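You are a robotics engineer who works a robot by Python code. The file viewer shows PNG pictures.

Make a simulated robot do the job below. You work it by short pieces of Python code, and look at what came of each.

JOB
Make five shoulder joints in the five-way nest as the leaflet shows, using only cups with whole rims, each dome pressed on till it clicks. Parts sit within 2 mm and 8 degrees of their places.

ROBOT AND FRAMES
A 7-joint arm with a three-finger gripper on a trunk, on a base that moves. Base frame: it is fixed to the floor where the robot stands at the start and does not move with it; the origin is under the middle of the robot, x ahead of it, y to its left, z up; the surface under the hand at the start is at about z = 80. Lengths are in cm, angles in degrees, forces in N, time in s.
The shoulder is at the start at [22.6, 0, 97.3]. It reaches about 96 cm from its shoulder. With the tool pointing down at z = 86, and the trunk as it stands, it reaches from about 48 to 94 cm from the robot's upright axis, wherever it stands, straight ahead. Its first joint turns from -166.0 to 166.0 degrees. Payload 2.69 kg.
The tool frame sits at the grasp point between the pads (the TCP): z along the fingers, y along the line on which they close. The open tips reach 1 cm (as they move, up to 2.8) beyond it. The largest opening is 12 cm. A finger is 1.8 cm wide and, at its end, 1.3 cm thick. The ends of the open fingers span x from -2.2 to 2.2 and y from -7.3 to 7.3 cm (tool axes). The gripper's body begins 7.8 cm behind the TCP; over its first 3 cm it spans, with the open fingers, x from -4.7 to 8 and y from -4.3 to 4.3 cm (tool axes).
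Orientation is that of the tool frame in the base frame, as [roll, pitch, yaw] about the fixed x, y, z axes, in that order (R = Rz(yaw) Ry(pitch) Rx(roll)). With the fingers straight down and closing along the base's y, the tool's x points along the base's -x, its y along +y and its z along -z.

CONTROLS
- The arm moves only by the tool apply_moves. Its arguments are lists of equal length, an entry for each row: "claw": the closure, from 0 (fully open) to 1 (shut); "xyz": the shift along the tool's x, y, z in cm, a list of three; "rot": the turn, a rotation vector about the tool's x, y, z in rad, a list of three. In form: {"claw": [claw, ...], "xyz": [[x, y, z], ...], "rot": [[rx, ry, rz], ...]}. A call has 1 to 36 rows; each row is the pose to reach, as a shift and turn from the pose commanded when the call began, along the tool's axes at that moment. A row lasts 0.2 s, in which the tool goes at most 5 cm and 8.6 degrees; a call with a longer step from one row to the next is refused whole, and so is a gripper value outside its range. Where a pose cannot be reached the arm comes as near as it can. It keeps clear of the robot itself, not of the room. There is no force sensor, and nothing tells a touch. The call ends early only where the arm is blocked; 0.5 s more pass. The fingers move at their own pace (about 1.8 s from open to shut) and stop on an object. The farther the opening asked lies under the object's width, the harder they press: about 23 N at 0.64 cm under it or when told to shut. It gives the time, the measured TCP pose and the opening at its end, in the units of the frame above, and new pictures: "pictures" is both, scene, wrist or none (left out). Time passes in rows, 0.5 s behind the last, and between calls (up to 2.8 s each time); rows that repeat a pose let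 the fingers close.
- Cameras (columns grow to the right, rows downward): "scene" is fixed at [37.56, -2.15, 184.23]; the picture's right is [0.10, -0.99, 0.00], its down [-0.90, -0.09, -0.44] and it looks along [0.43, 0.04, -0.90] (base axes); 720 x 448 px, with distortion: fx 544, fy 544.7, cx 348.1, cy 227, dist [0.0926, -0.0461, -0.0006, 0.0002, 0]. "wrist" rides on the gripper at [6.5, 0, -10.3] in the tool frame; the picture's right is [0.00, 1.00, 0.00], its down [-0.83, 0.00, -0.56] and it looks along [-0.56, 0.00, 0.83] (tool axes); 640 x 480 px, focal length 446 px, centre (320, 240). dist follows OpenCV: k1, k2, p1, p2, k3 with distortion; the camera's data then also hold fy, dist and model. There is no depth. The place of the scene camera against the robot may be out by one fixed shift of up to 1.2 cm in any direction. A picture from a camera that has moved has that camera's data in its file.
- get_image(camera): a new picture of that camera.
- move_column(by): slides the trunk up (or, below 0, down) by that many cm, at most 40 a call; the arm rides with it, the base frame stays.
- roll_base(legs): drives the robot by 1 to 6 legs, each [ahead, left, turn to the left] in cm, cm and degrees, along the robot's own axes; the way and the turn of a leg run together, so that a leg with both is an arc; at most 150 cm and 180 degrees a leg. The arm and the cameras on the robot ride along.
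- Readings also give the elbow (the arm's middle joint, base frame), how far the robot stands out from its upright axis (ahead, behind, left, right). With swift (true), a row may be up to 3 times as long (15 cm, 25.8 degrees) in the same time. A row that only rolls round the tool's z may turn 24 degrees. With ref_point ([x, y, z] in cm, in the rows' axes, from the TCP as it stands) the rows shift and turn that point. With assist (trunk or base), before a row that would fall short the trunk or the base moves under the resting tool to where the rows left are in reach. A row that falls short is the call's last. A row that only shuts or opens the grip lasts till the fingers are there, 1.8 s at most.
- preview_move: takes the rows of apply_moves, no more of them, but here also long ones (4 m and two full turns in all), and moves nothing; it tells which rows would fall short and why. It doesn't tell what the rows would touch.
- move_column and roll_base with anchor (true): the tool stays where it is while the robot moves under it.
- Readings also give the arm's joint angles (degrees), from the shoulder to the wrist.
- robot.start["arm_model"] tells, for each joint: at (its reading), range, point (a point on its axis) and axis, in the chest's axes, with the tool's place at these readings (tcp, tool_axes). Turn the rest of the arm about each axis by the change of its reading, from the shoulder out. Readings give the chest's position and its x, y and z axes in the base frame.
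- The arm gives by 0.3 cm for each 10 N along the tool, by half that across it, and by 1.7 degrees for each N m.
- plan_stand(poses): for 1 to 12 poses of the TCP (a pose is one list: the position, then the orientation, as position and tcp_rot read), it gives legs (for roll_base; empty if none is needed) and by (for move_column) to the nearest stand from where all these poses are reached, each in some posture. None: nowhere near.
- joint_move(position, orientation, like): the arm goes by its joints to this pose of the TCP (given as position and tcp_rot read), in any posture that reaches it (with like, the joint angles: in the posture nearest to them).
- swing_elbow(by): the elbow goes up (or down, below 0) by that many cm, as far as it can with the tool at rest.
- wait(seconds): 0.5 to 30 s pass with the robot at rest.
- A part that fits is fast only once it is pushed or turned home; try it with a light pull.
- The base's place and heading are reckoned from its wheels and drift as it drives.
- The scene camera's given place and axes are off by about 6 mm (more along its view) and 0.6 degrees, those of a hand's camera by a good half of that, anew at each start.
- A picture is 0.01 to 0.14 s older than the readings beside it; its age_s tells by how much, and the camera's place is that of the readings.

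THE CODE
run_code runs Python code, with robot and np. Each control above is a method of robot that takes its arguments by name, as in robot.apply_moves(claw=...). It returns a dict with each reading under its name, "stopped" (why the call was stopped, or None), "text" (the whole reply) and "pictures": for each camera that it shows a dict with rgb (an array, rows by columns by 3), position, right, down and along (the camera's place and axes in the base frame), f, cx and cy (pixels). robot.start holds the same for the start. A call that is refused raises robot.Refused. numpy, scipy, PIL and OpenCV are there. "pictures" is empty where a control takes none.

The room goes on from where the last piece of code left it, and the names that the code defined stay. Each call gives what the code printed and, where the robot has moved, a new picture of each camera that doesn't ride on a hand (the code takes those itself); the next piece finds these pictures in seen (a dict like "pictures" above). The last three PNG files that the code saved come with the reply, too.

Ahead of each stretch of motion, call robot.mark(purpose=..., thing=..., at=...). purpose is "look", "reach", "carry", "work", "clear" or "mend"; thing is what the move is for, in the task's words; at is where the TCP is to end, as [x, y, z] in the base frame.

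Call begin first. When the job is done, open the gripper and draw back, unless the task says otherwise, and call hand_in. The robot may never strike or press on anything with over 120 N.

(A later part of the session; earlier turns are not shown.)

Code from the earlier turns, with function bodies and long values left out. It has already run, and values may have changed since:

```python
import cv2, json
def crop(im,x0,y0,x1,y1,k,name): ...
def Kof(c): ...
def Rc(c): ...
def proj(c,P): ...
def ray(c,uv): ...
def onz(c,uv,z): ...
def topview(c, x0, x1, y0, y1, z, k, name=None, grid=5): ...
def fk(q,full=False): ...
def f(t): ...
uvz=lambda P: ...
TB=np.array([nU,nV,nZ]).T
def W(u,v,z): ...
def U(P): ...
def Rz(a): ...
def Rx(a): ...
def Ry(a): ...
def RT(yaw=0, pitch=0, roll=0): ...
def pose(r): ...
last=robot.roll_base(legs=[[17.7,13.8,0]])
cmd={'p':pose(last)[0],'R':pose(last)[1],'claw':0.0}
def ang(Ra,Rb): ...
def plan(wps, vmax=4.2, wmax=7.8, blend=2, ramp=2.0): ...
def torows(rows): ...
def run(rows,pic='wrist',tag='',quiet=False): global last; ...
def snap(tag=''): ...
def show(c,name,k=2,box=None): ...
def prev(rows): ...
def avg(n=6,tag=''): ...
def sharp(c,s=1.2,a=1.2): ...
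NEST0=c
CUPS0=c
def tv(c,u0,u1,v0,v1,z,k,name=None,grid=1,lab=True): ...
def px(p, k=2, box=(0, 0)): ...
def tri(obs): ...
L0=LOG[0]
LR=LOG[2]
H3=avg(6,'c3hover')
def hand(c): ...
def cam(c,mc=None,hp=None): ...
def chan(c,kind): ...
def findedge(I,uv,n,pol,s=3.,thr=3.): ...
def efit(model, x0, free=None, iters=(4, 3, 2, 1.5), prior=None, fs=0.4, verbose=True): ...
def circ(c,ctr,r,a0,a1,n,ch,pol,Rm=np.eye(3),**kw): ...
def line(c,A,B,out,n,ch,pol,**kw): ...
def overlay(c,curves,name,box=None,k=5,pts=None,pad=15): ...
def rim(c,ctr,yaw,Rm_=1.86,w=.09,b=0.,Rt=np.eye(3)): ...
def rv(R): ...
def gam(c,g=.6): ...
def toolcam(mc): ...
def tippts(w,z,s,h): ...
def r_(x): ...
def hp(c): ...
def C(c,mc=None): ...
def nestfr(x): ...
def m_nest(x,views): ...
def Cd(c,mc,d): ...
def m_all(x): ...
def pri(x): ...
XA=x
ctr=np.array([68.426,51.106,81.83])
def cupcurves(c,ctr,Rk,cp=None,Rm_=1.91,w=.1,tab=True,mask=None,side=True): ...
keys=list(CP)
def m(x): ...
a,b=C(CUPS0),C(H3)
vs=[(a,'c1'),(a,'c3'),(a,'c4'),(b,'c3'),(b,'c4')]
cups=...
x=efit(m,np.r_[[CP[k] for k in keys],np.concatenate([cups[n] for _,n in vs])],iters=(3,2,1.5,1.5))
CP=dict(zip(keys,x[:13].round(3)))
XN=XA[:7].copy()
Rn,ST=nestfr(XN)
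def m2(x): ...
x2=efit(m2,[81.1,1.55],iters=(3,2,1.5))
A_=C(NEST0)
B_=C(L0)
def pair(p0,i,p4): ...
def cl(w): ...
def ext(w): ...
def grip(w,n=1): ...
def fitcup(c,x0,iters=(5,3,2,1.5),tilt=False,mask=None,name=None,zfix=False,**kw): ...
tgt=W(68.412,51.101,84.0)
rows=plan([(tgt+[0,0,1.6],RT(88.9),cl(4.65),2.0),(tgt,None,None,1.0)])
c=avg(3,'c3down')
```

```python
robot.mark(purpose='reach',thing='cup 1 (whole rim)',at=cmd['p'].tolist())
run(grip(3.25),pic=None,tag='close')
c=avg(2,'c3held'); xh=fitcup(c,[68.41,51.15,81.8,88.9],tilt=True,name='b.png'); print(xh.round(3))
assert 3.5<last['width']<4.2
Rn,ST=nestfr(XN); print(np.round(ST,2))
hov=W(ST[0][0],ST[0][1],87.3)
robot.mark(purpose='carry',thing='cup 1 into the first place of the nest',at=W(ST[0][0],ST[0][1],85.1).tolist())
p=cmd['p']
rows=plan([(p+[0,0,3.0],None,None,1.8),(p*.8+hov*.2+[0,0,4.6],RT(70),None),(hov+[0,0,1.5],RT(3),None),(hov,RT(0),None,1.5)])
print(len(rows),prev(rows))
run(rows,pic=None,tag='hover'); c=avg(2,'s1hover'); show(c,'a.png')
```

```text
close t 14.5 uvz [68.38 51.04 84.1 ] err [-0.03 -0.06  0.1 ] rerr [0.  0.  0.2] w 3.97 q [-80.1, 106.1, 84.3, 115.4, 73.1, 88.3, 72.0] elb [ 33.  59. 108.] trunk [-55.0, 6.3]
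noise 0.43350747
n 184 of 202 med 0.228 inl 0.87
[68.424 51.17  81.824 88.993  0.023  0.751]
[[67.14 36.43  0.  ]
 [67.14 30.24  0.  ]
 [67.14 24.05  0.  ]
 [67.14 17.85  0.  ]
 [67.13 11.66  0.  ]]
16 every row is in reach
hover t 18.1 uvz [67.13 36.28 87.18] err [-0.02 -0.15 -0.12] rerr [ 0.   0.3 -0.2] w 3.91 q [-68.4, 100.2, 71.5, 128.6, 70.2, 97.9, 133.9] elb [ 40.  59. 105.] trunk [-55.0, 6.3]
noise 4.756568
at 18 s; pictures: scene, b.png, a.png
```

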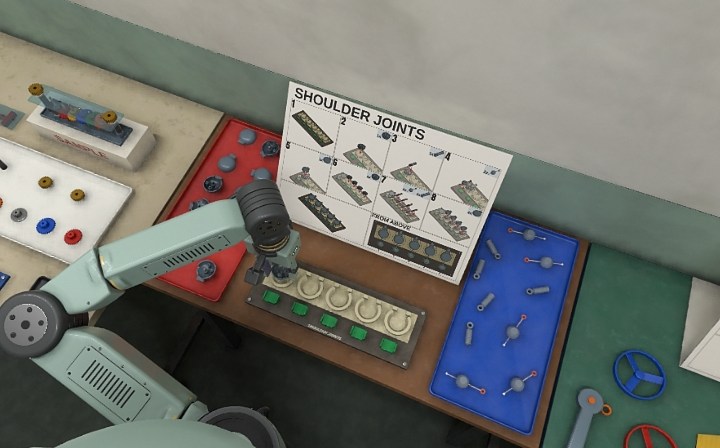

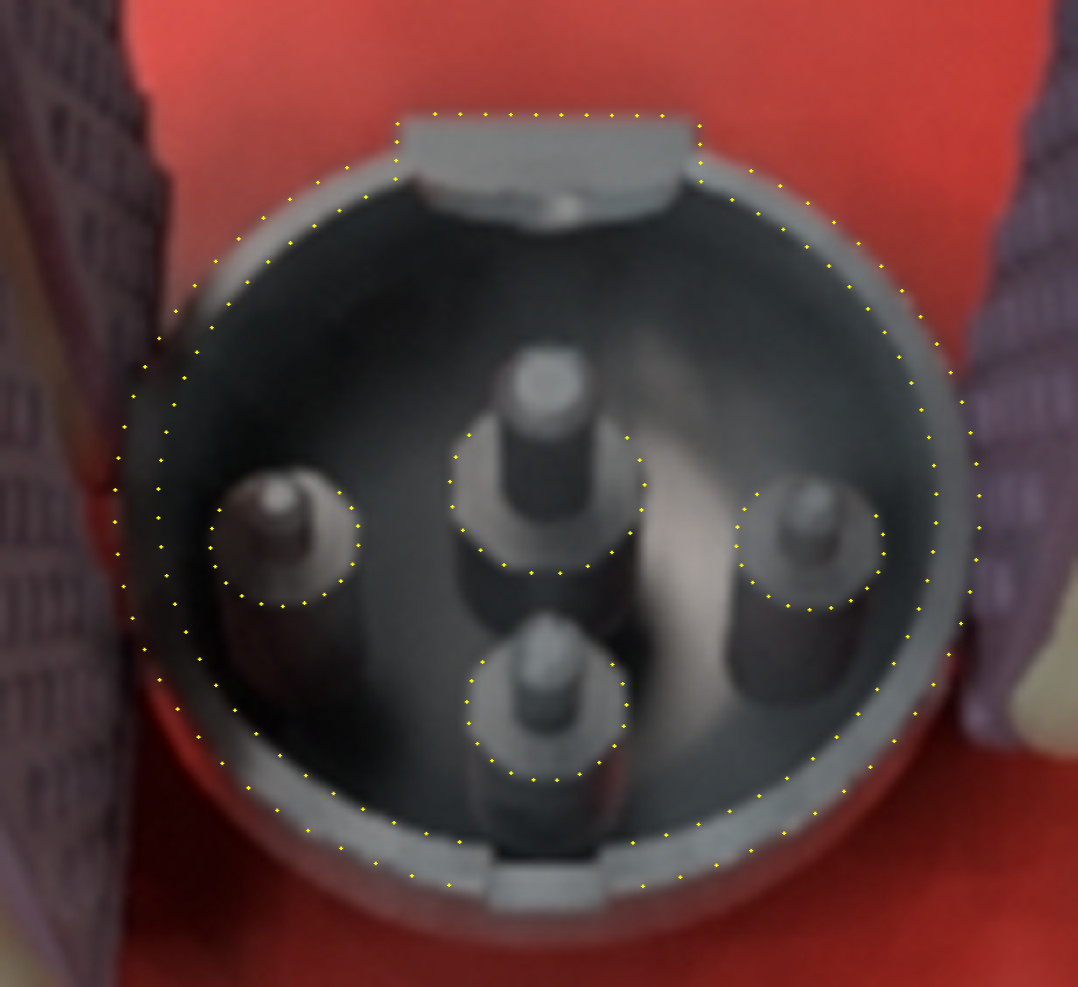

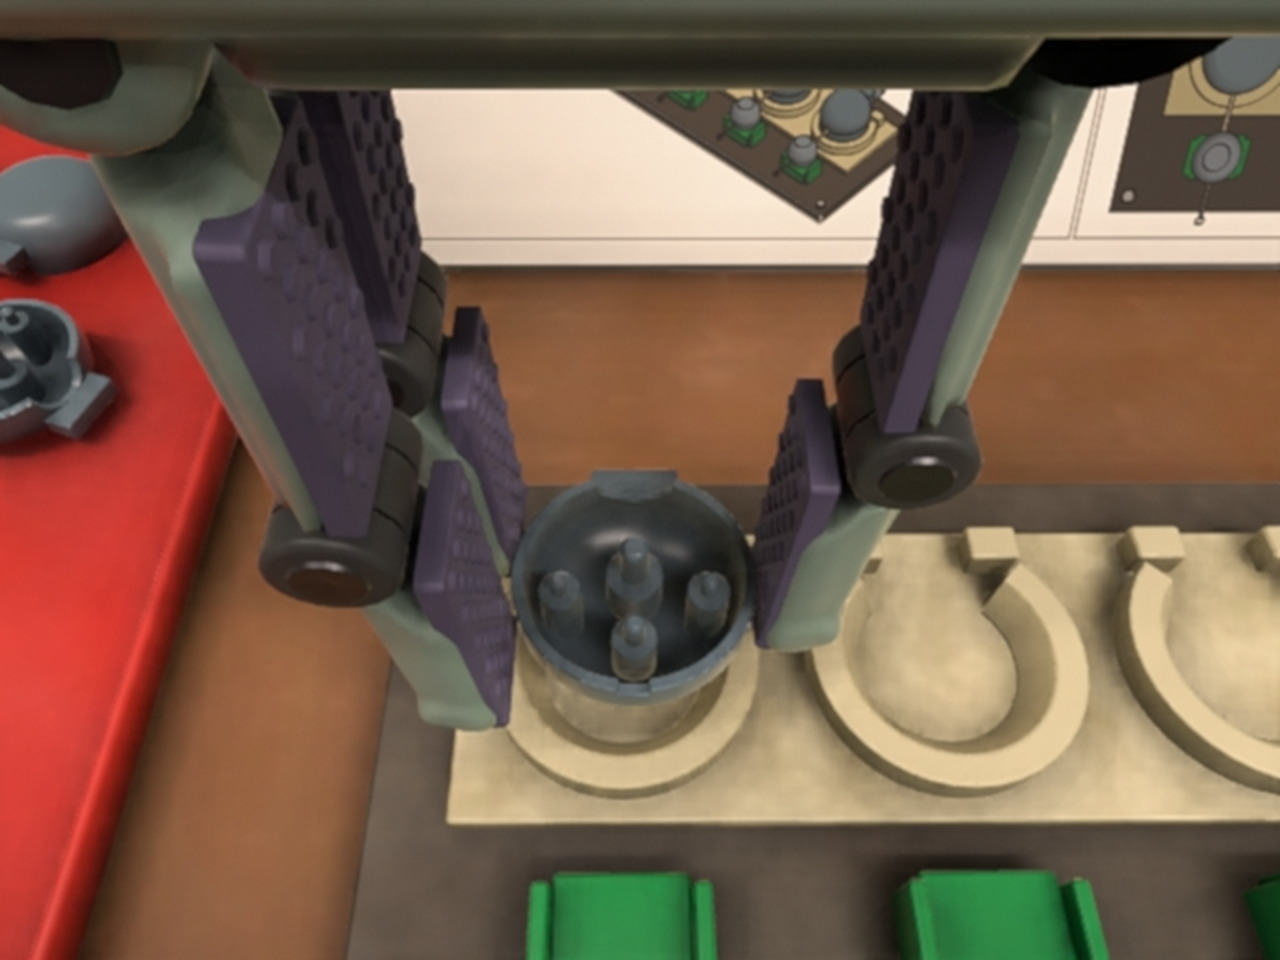

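```python
def beige(c):
    im=cv2.GaussianBlur(c['rgb'].astype(np.float32),(0,0),1); R,G,B=im[...,0],im[...,1],im[...,2]
    m=((R>G+4)&(G>B+10)&(G>.72*R)&(R>70)).astype(np.uint8); m=cv2.erode(m,np.ones((7,7),np.uint8))
    return lambda uv: m[np.clip(uv[:,1].round().astype(int),0,479),np.clip(uv[:,0].round().astype(int),0,639)]>0
def fitnest(c,name=None,zfree=True,ids=range(5)):
    cc=C(c); mk=beige(c)
    def f(x):
        Rn,st=nestfr([x[0],x[1],x[2],6.2]); cs=[]
        for i in ids:
            uv=proj(cc,W(*(st[i]+[0,0,x[3]])))
            if not(-60<uv[0]<700): continue
            ctr=st[i]+[0,0,x[3]]
            cs.append(circ(cc,ctr,2.597,50,310,70,'L',-1,Rn,thr=2,mask=mk)); cs.append(circ(cc,ctr,2.009,50,310,70,'L',1,Rn,thr=2,mask=mk))
        return cs
    ids=[i for i in ids if -40<proj(cc,W(*(ST[i]+[0,0,82.1])))[0]<680]
    x=efit(f,[XN[0],XN[1],XN[2],82.1],free=[0,1,2,3] if zfree else [0,1,2],iters=(5,3,2,1.5))
    if name: overlay(c,f(x),name)
    return x,nestfr([x[0],x[1],x[2],6.2])[1]
c=avg(4,'s1hover'); xn,st=fitnest(c,'a.png'); print(xn.round(3),efit.sd.round(3),st[0].round(3))
p,Rh=hp(c); print('hand',U(p).round(3))
xc=fitcup(c,[*(U(p)+[.1,0,-2.2]),0],tilt=True,name='b.png'); print(xc.round(3),efit.sd.round(3))
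xc=fitcup(c,xc[:4]); print(xc.round(3))
```

```text
noise 3.1449697
n 256 of 420 med 0.11 inl 0.98
[67.156 24.129  0.019 82.061] [0.002 0.001 0.009 0.003] [67.152 36.529  0.   ]
hand [67.116 36.358 87.273]
n 152 of 202 med 0.28 inl 0.82
[67.254 36.309 84.998 -0.478 -0.537 -0.943] [0.012 0.003 0.027 0.299 0.364 0.241]
n 151 of 202 med 0.32 inl 0.77
[67.219 36.308 85.078 -0.405  0.     0.   ]
at 18 s; pictures: a.png, b.png
```

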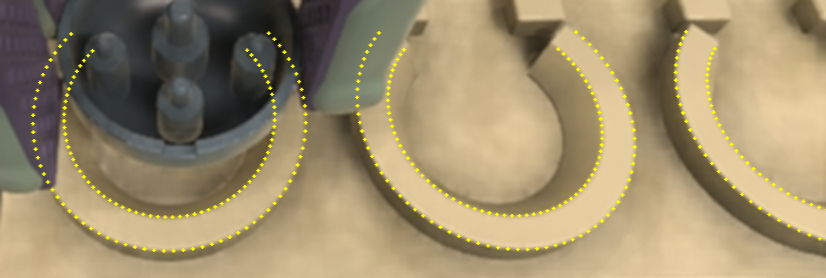

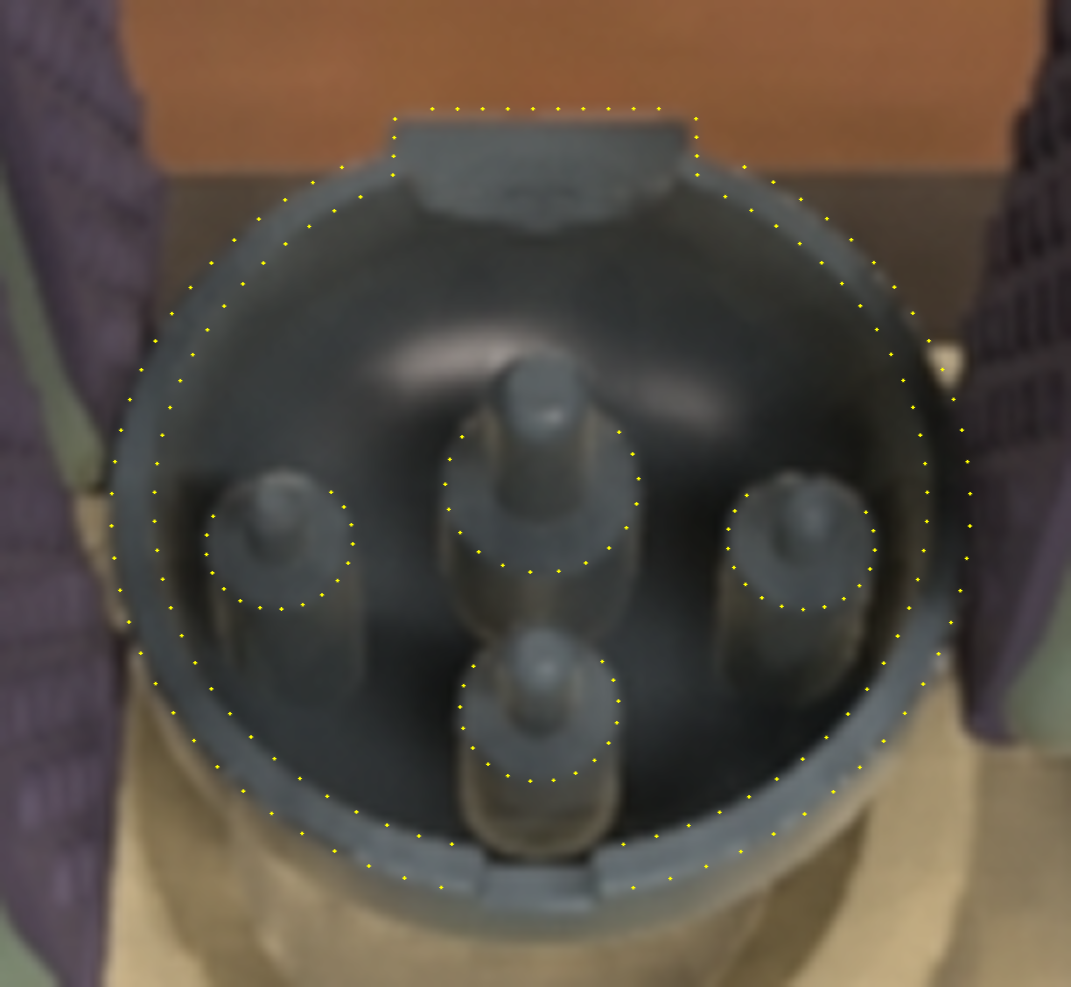

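```python
def shift(d,dyaw=0,about=None):
    # commanded pose moved by d (table frame) and turned by dyaw about a table-frame point
    p=cmd['p']; R=cmd['R']
    if dyaw:
        a=p if about is None else W(*about); p=a+Rz(dyaw)@(p-a); R=Rz(dyaw)@R
    return p+TB@np.array(d,float),R
p1,R1=shift([-.08,.19,-2.13],.3)
robot.mark(purpose='carry',thing='cup 1 into the first place of the nest',at=p1.tolist())
run(plan([(p1+[0,0,1.0],R1,None,1.0),(p1,R1,None,.6)]),pic=None,tag='seat')
c=avg(2,'s1seat'); xn,st=fitnest(c); print(xn.round(3),st[0].round(3),'hand',U(hp(c)[0]).round(3))
xc=fitcup(c,[*(U(hp(c)[0])+[.1,-.04,-2.22]),0],name='b.png'); print(xc.round(3)); show(c,'a.png')
```

```text
seat t 19.5 uvz [67.09 36.49 85.08] err [ 0.03 -0.13 -0.09] rerr [-0.   0.1  0.2] w 3.91 q [-69.0, 98.7, 74.2, 129.9, 73.0, 96.4, 133.5] elb [ 40.  60. 104.] trunk [-55.0, 6.3]
noise 5.123426
n 187 of 280 med 0.159 inl 0.93
[67.166 24.072  0.09  82.07 ] [67.146 36.472  0.   ] hand [67.053 36.572 85.15 ]
n 150 of 202 med 0.279 inl 0.83
[67.16  36.524 82.952  0.224  0.     0.   ]
at 19 s; pictures: scene, b.png, a.png
```

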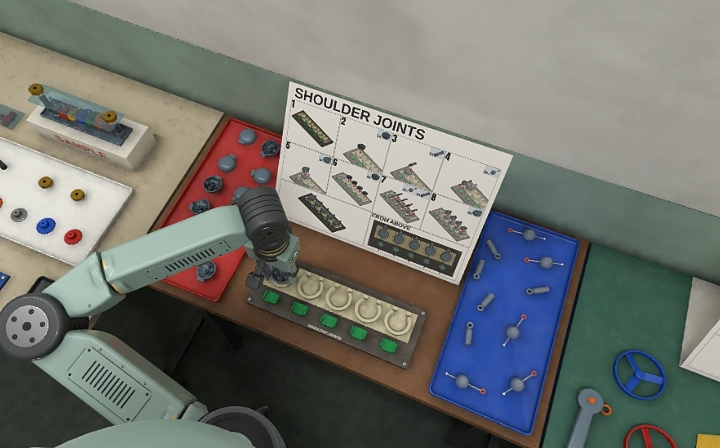

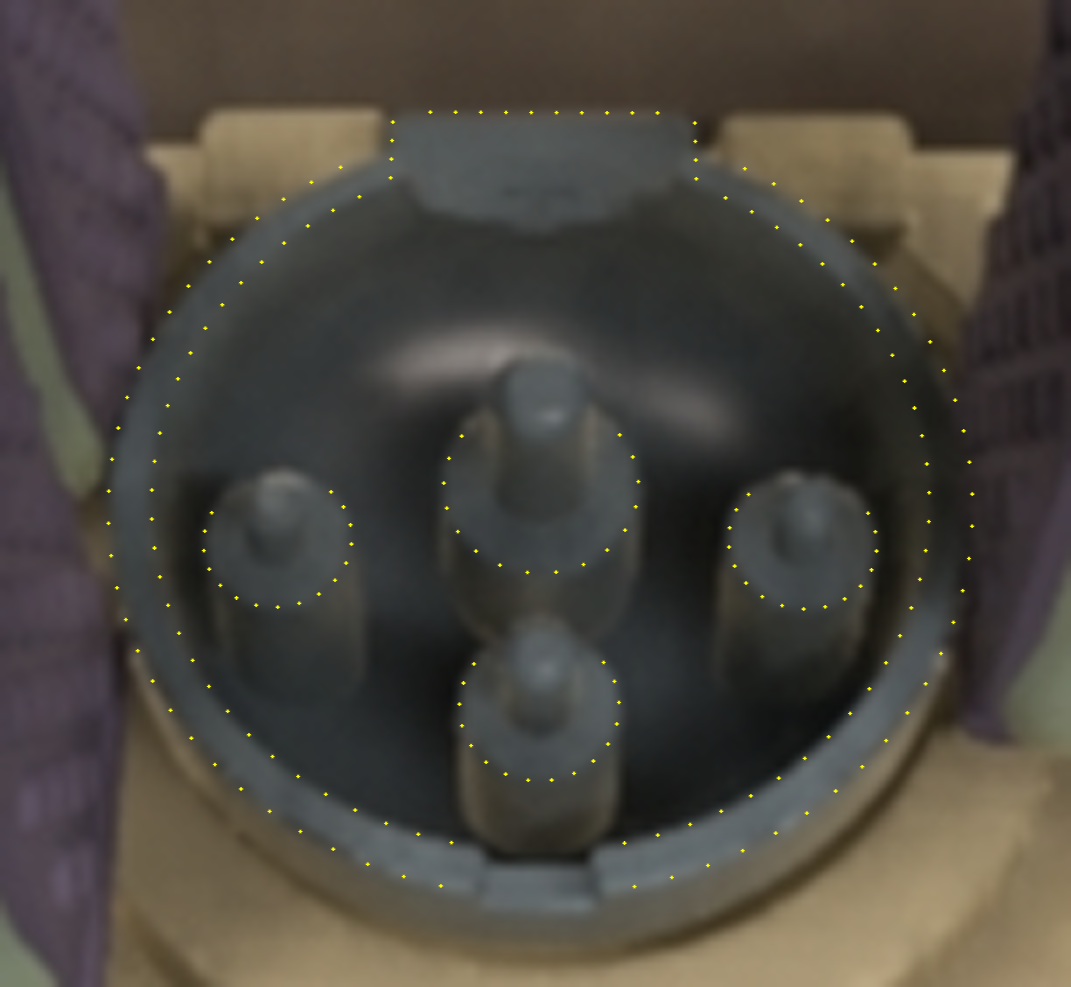

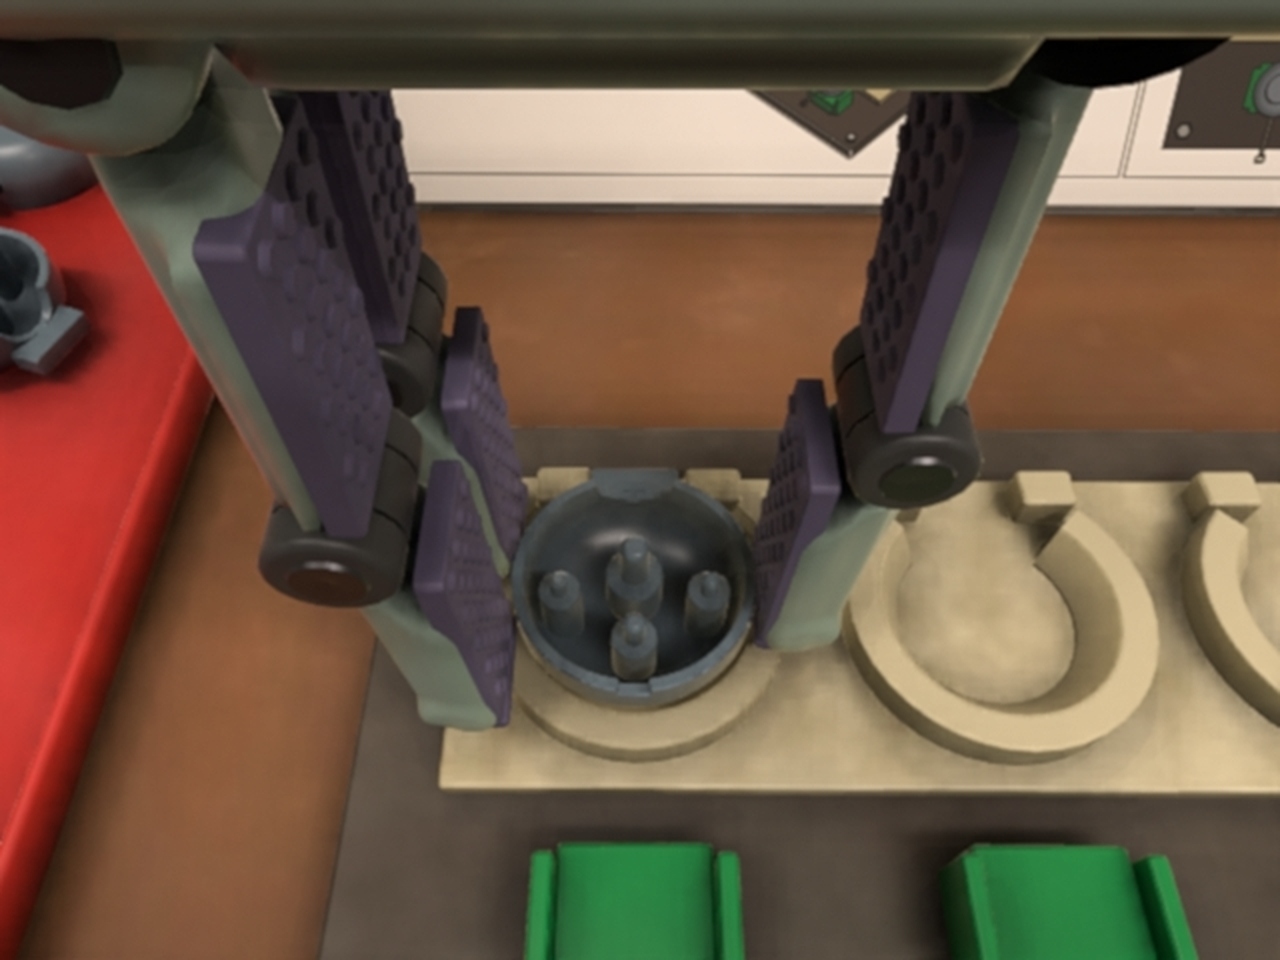

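```python
robot.mark(purpose='clear',thing='cup 1',at=cmd['p'].tolist())
run(grip(4.9),pic=None,tag='open')
c=avg(2,'s1rel'); xn,st=fitnest(c); print(xn.round(3),st[0].round(3),'hand',U(hp(c)[0]).round(3))
xc=fitcup(c,[67.15,36.5,82.9,0],tilt=True); print(xc.round(3)); print(fitcup(c,xc[:4]).round(3))
tv(sharp(C(L0),1,.7),55,100,-19,7,81.0,32,'a.png'); show(sharp(LR,1,.7),'b.png',7,(455,265,640,480)); show(sharp(L0,1,.7),'c.png',6,(285,165,525,400))
```

```text
open t 20.0 uvz [67.09 36.49 85.09] err [ 0.03 -0.13 -0.08] rerr [-0.   0.1  0.2] w 4.96 q [-69.0, 98.7, 74.2, 129.9, 73.0, 96.4, 133.5] elb [ 40.  60. 104.] trunk [-55.0, 6.3]
noise 1.4378005
n 175 of 280 med 0.154 inl 0.94
[67.17  24.069  0.11  82.07 ] [67.146 36.469  0.   ] hand [67.053 36.573 85.153]
n 177 of 202 med 0.275 inl 0.83
[67.171 36.488 82.812  0.875 -0.461 -0.293]
n 177 of 202 med 0.262 inl 0.82
[67.161 36.487 82.835  0.921  0.     0.   ]
at 20 s; pictures: scene, a.png, b.png, c.png
```

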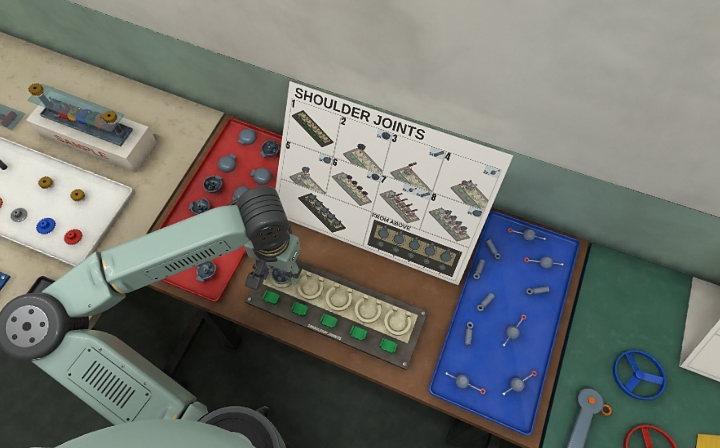

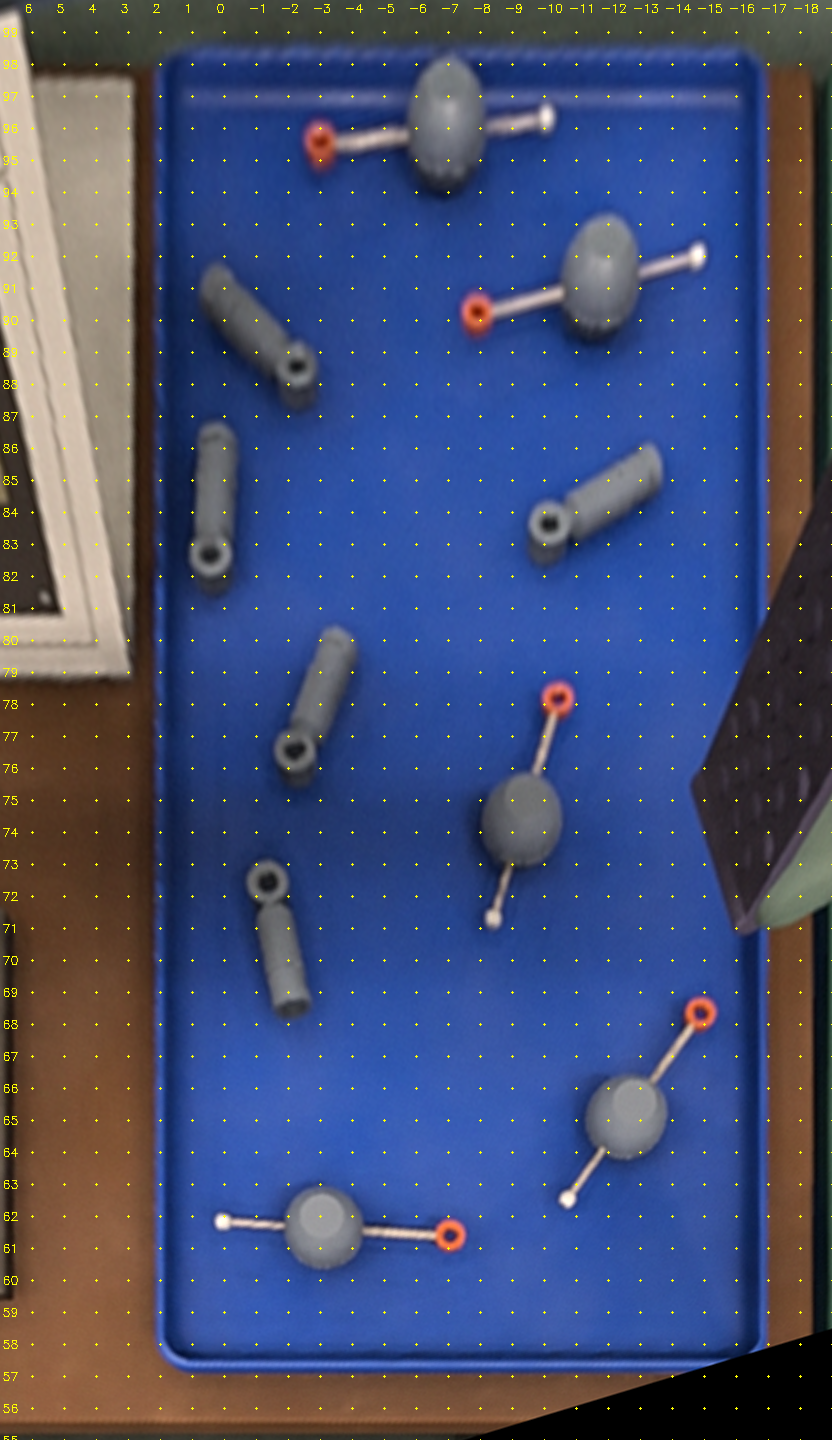

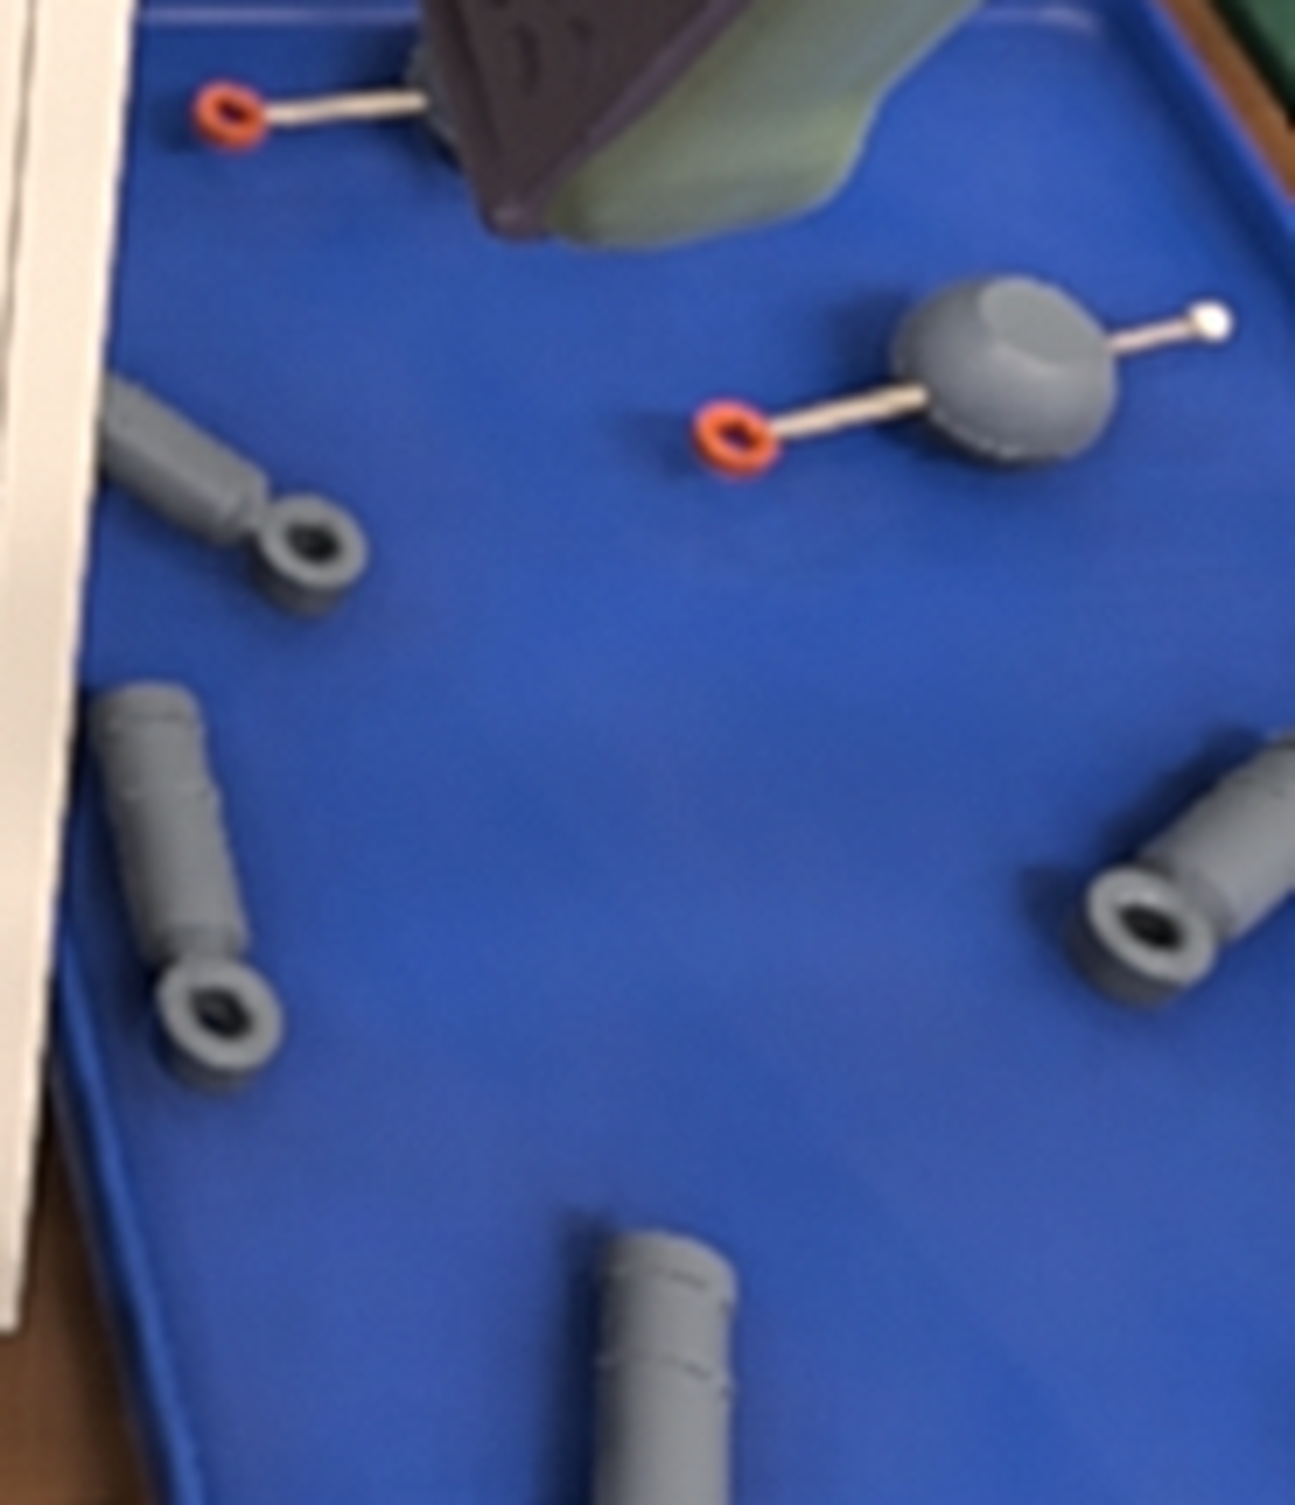

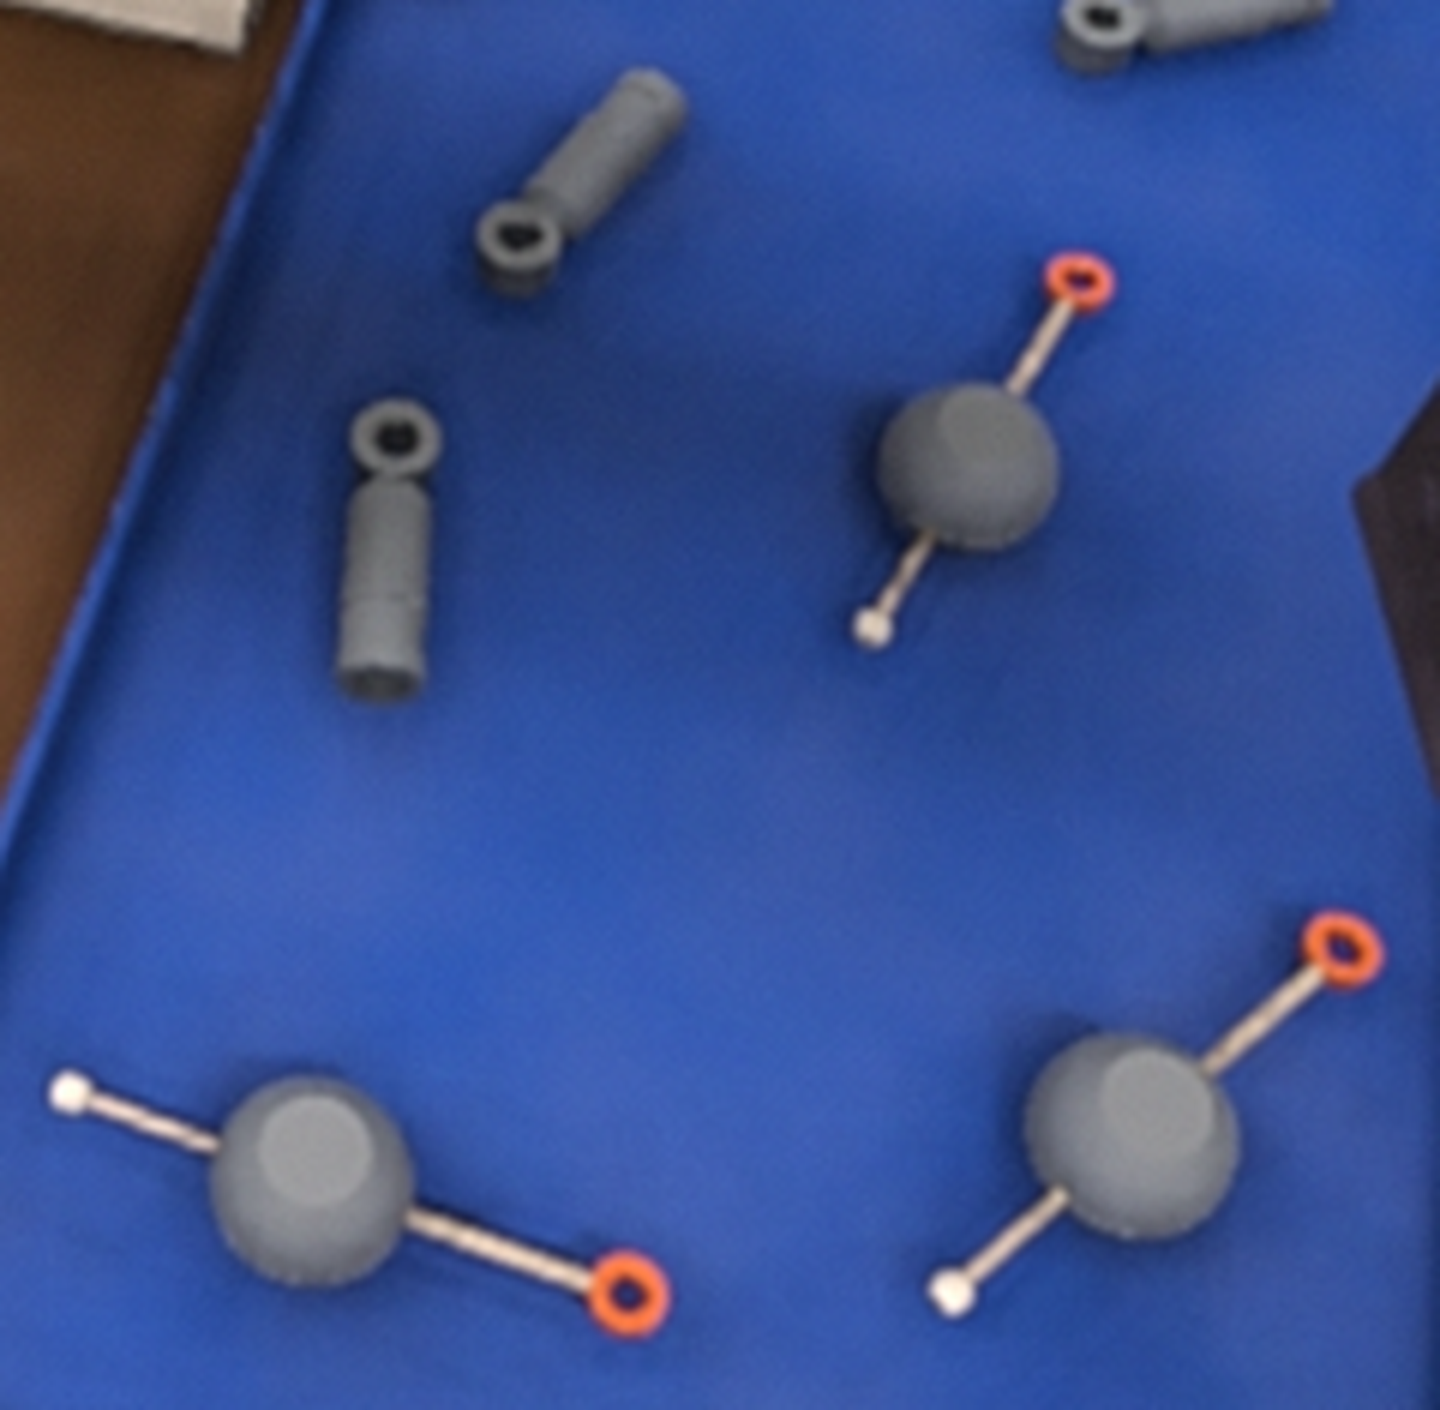

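```python
CUP={0:[67.155,36.45,82.85,.8]}
pegs={'p1':[72.45,-1.35,190],'p2':[76.55,-2.2,-19],'p3':[82.7,.45,-2],'p4':[83.65,-10.15,-58],'p5':[88.55,-2.3,42]}
rods={'r1':[61.6,-3.1,-93],'r2':[65.1,-12.5,-35],'r3':[74.4,-9.4,-16],'r4':[91.3,-11.7,104],'r5':[96.0,-6.9,97]}
def dirv(a): return np.array([np.cos(np.radians(a)),np.sin(np.radians(a)),0])
g=np.array([76.55,-2.2,86.6])+3.1*dirv(-19); hov=W(*g); p=cmd['p']
rows=plan([(p+[0,0,2.6],None,None,1.8),(p*.88+hov*.12+[0,0,4.2],RT(-2),cl(4.6)),(p*.1+hov*.9+[0,0,2.6],RT(-17),cl(2.6)),(hov,RT(-19),cl(2.6),2.5)])
print(len(rows),prev(rows))
robot.mark(purpose='reach',thing='peg 1',at=W(g[0],g[1],83.3).tolist())
run(rows,pic=None,tag='hover'); c=avg(2,'p2hover'); show(c,'a.png')
```

```text
15 every row is in reach
hover t 23.6 uvz [79.43 -3.3  86.49] err [-0.06 -0.09 -0.11] rerr [-0.13 -0.06 -0.  ] w 2.6 q [0.6, 107.5, 88.0, 92.8, 72.4, 90.9, 122.2] elb [ 68.  31. 108.] trunk [-55.0, 6.3]
noise 1.7631798
at 24 s; pictures: scene, a.png
```

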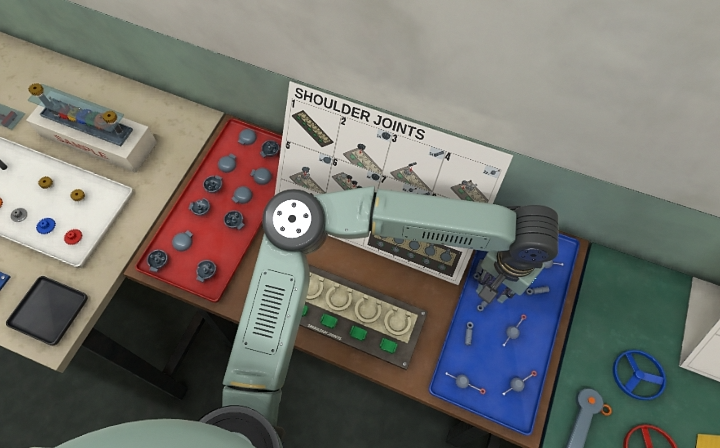

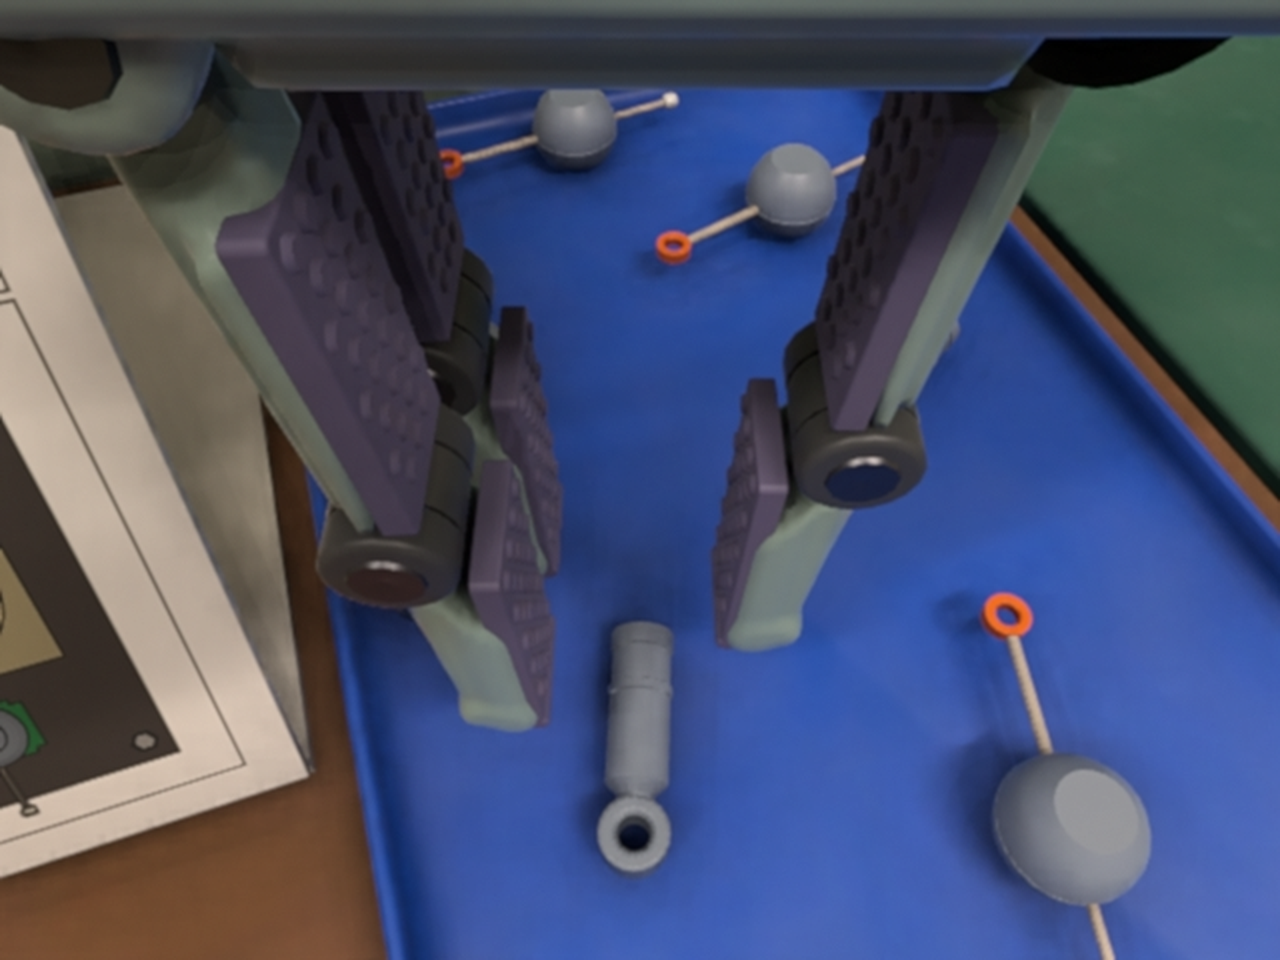

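```python
PH=avg(4,'p2hover')
show(sharp(PH,1,.7),'a.png',9,(280,300,360,445)); show(sharp(PH,1,.7),'b.png',7,(470,285,600,480)); show(sharp(PH,1,.7),'c.png',6,(215,40,440,140))
A_,B_,D_=C(PH),C(L0),C(LR)
for nm,obs in [('p2 eye',[(A_,px((634,830))),(B_,px((519,235),6,(285,165)))]),('r3 eye',[(A_,px((1008,614))),(B_,px((1080,279),6,(285,165)))]),('r3 top',[(A_,px((1097,808))),(B_,px((987,425),6,(285,165)))]),
  ('r4 eye',[(A_,px((673,244))),(D_,px((737,434),7,(455,265)))]),('r4 top',[(A_,px((795,157))),(D_,px((1035,322),7,(455,265)))])]:
    P,e=tri(obs); print(nm,U(P).round(2),e)
```

```text
noise 2.7425575
p2 eye [76.43 -2.24 81.16] [array([ 0.2, -0.1]), array([-0.1,  0. ])]
r3 eye [ 77.74 -10.36  81.52] [array([ 0.1, -0.1]), array([-0.1,  0. ])]
r3 top [74.02 -9.28 82.48] [array([ 0.3, -0.5]), array([-0.2,  0.1])]
r4 eye [89.61 -7.87 81.61] [array([-0.1,  0.2]), array([ 0.1, -0.1])]
r4 top [ 90.59 -11.58  82.62] [array([ 0.3, -0.4]), array([-0.3,  0.1])]
at 24 s; pictures: a.png, b.png, c.png
```

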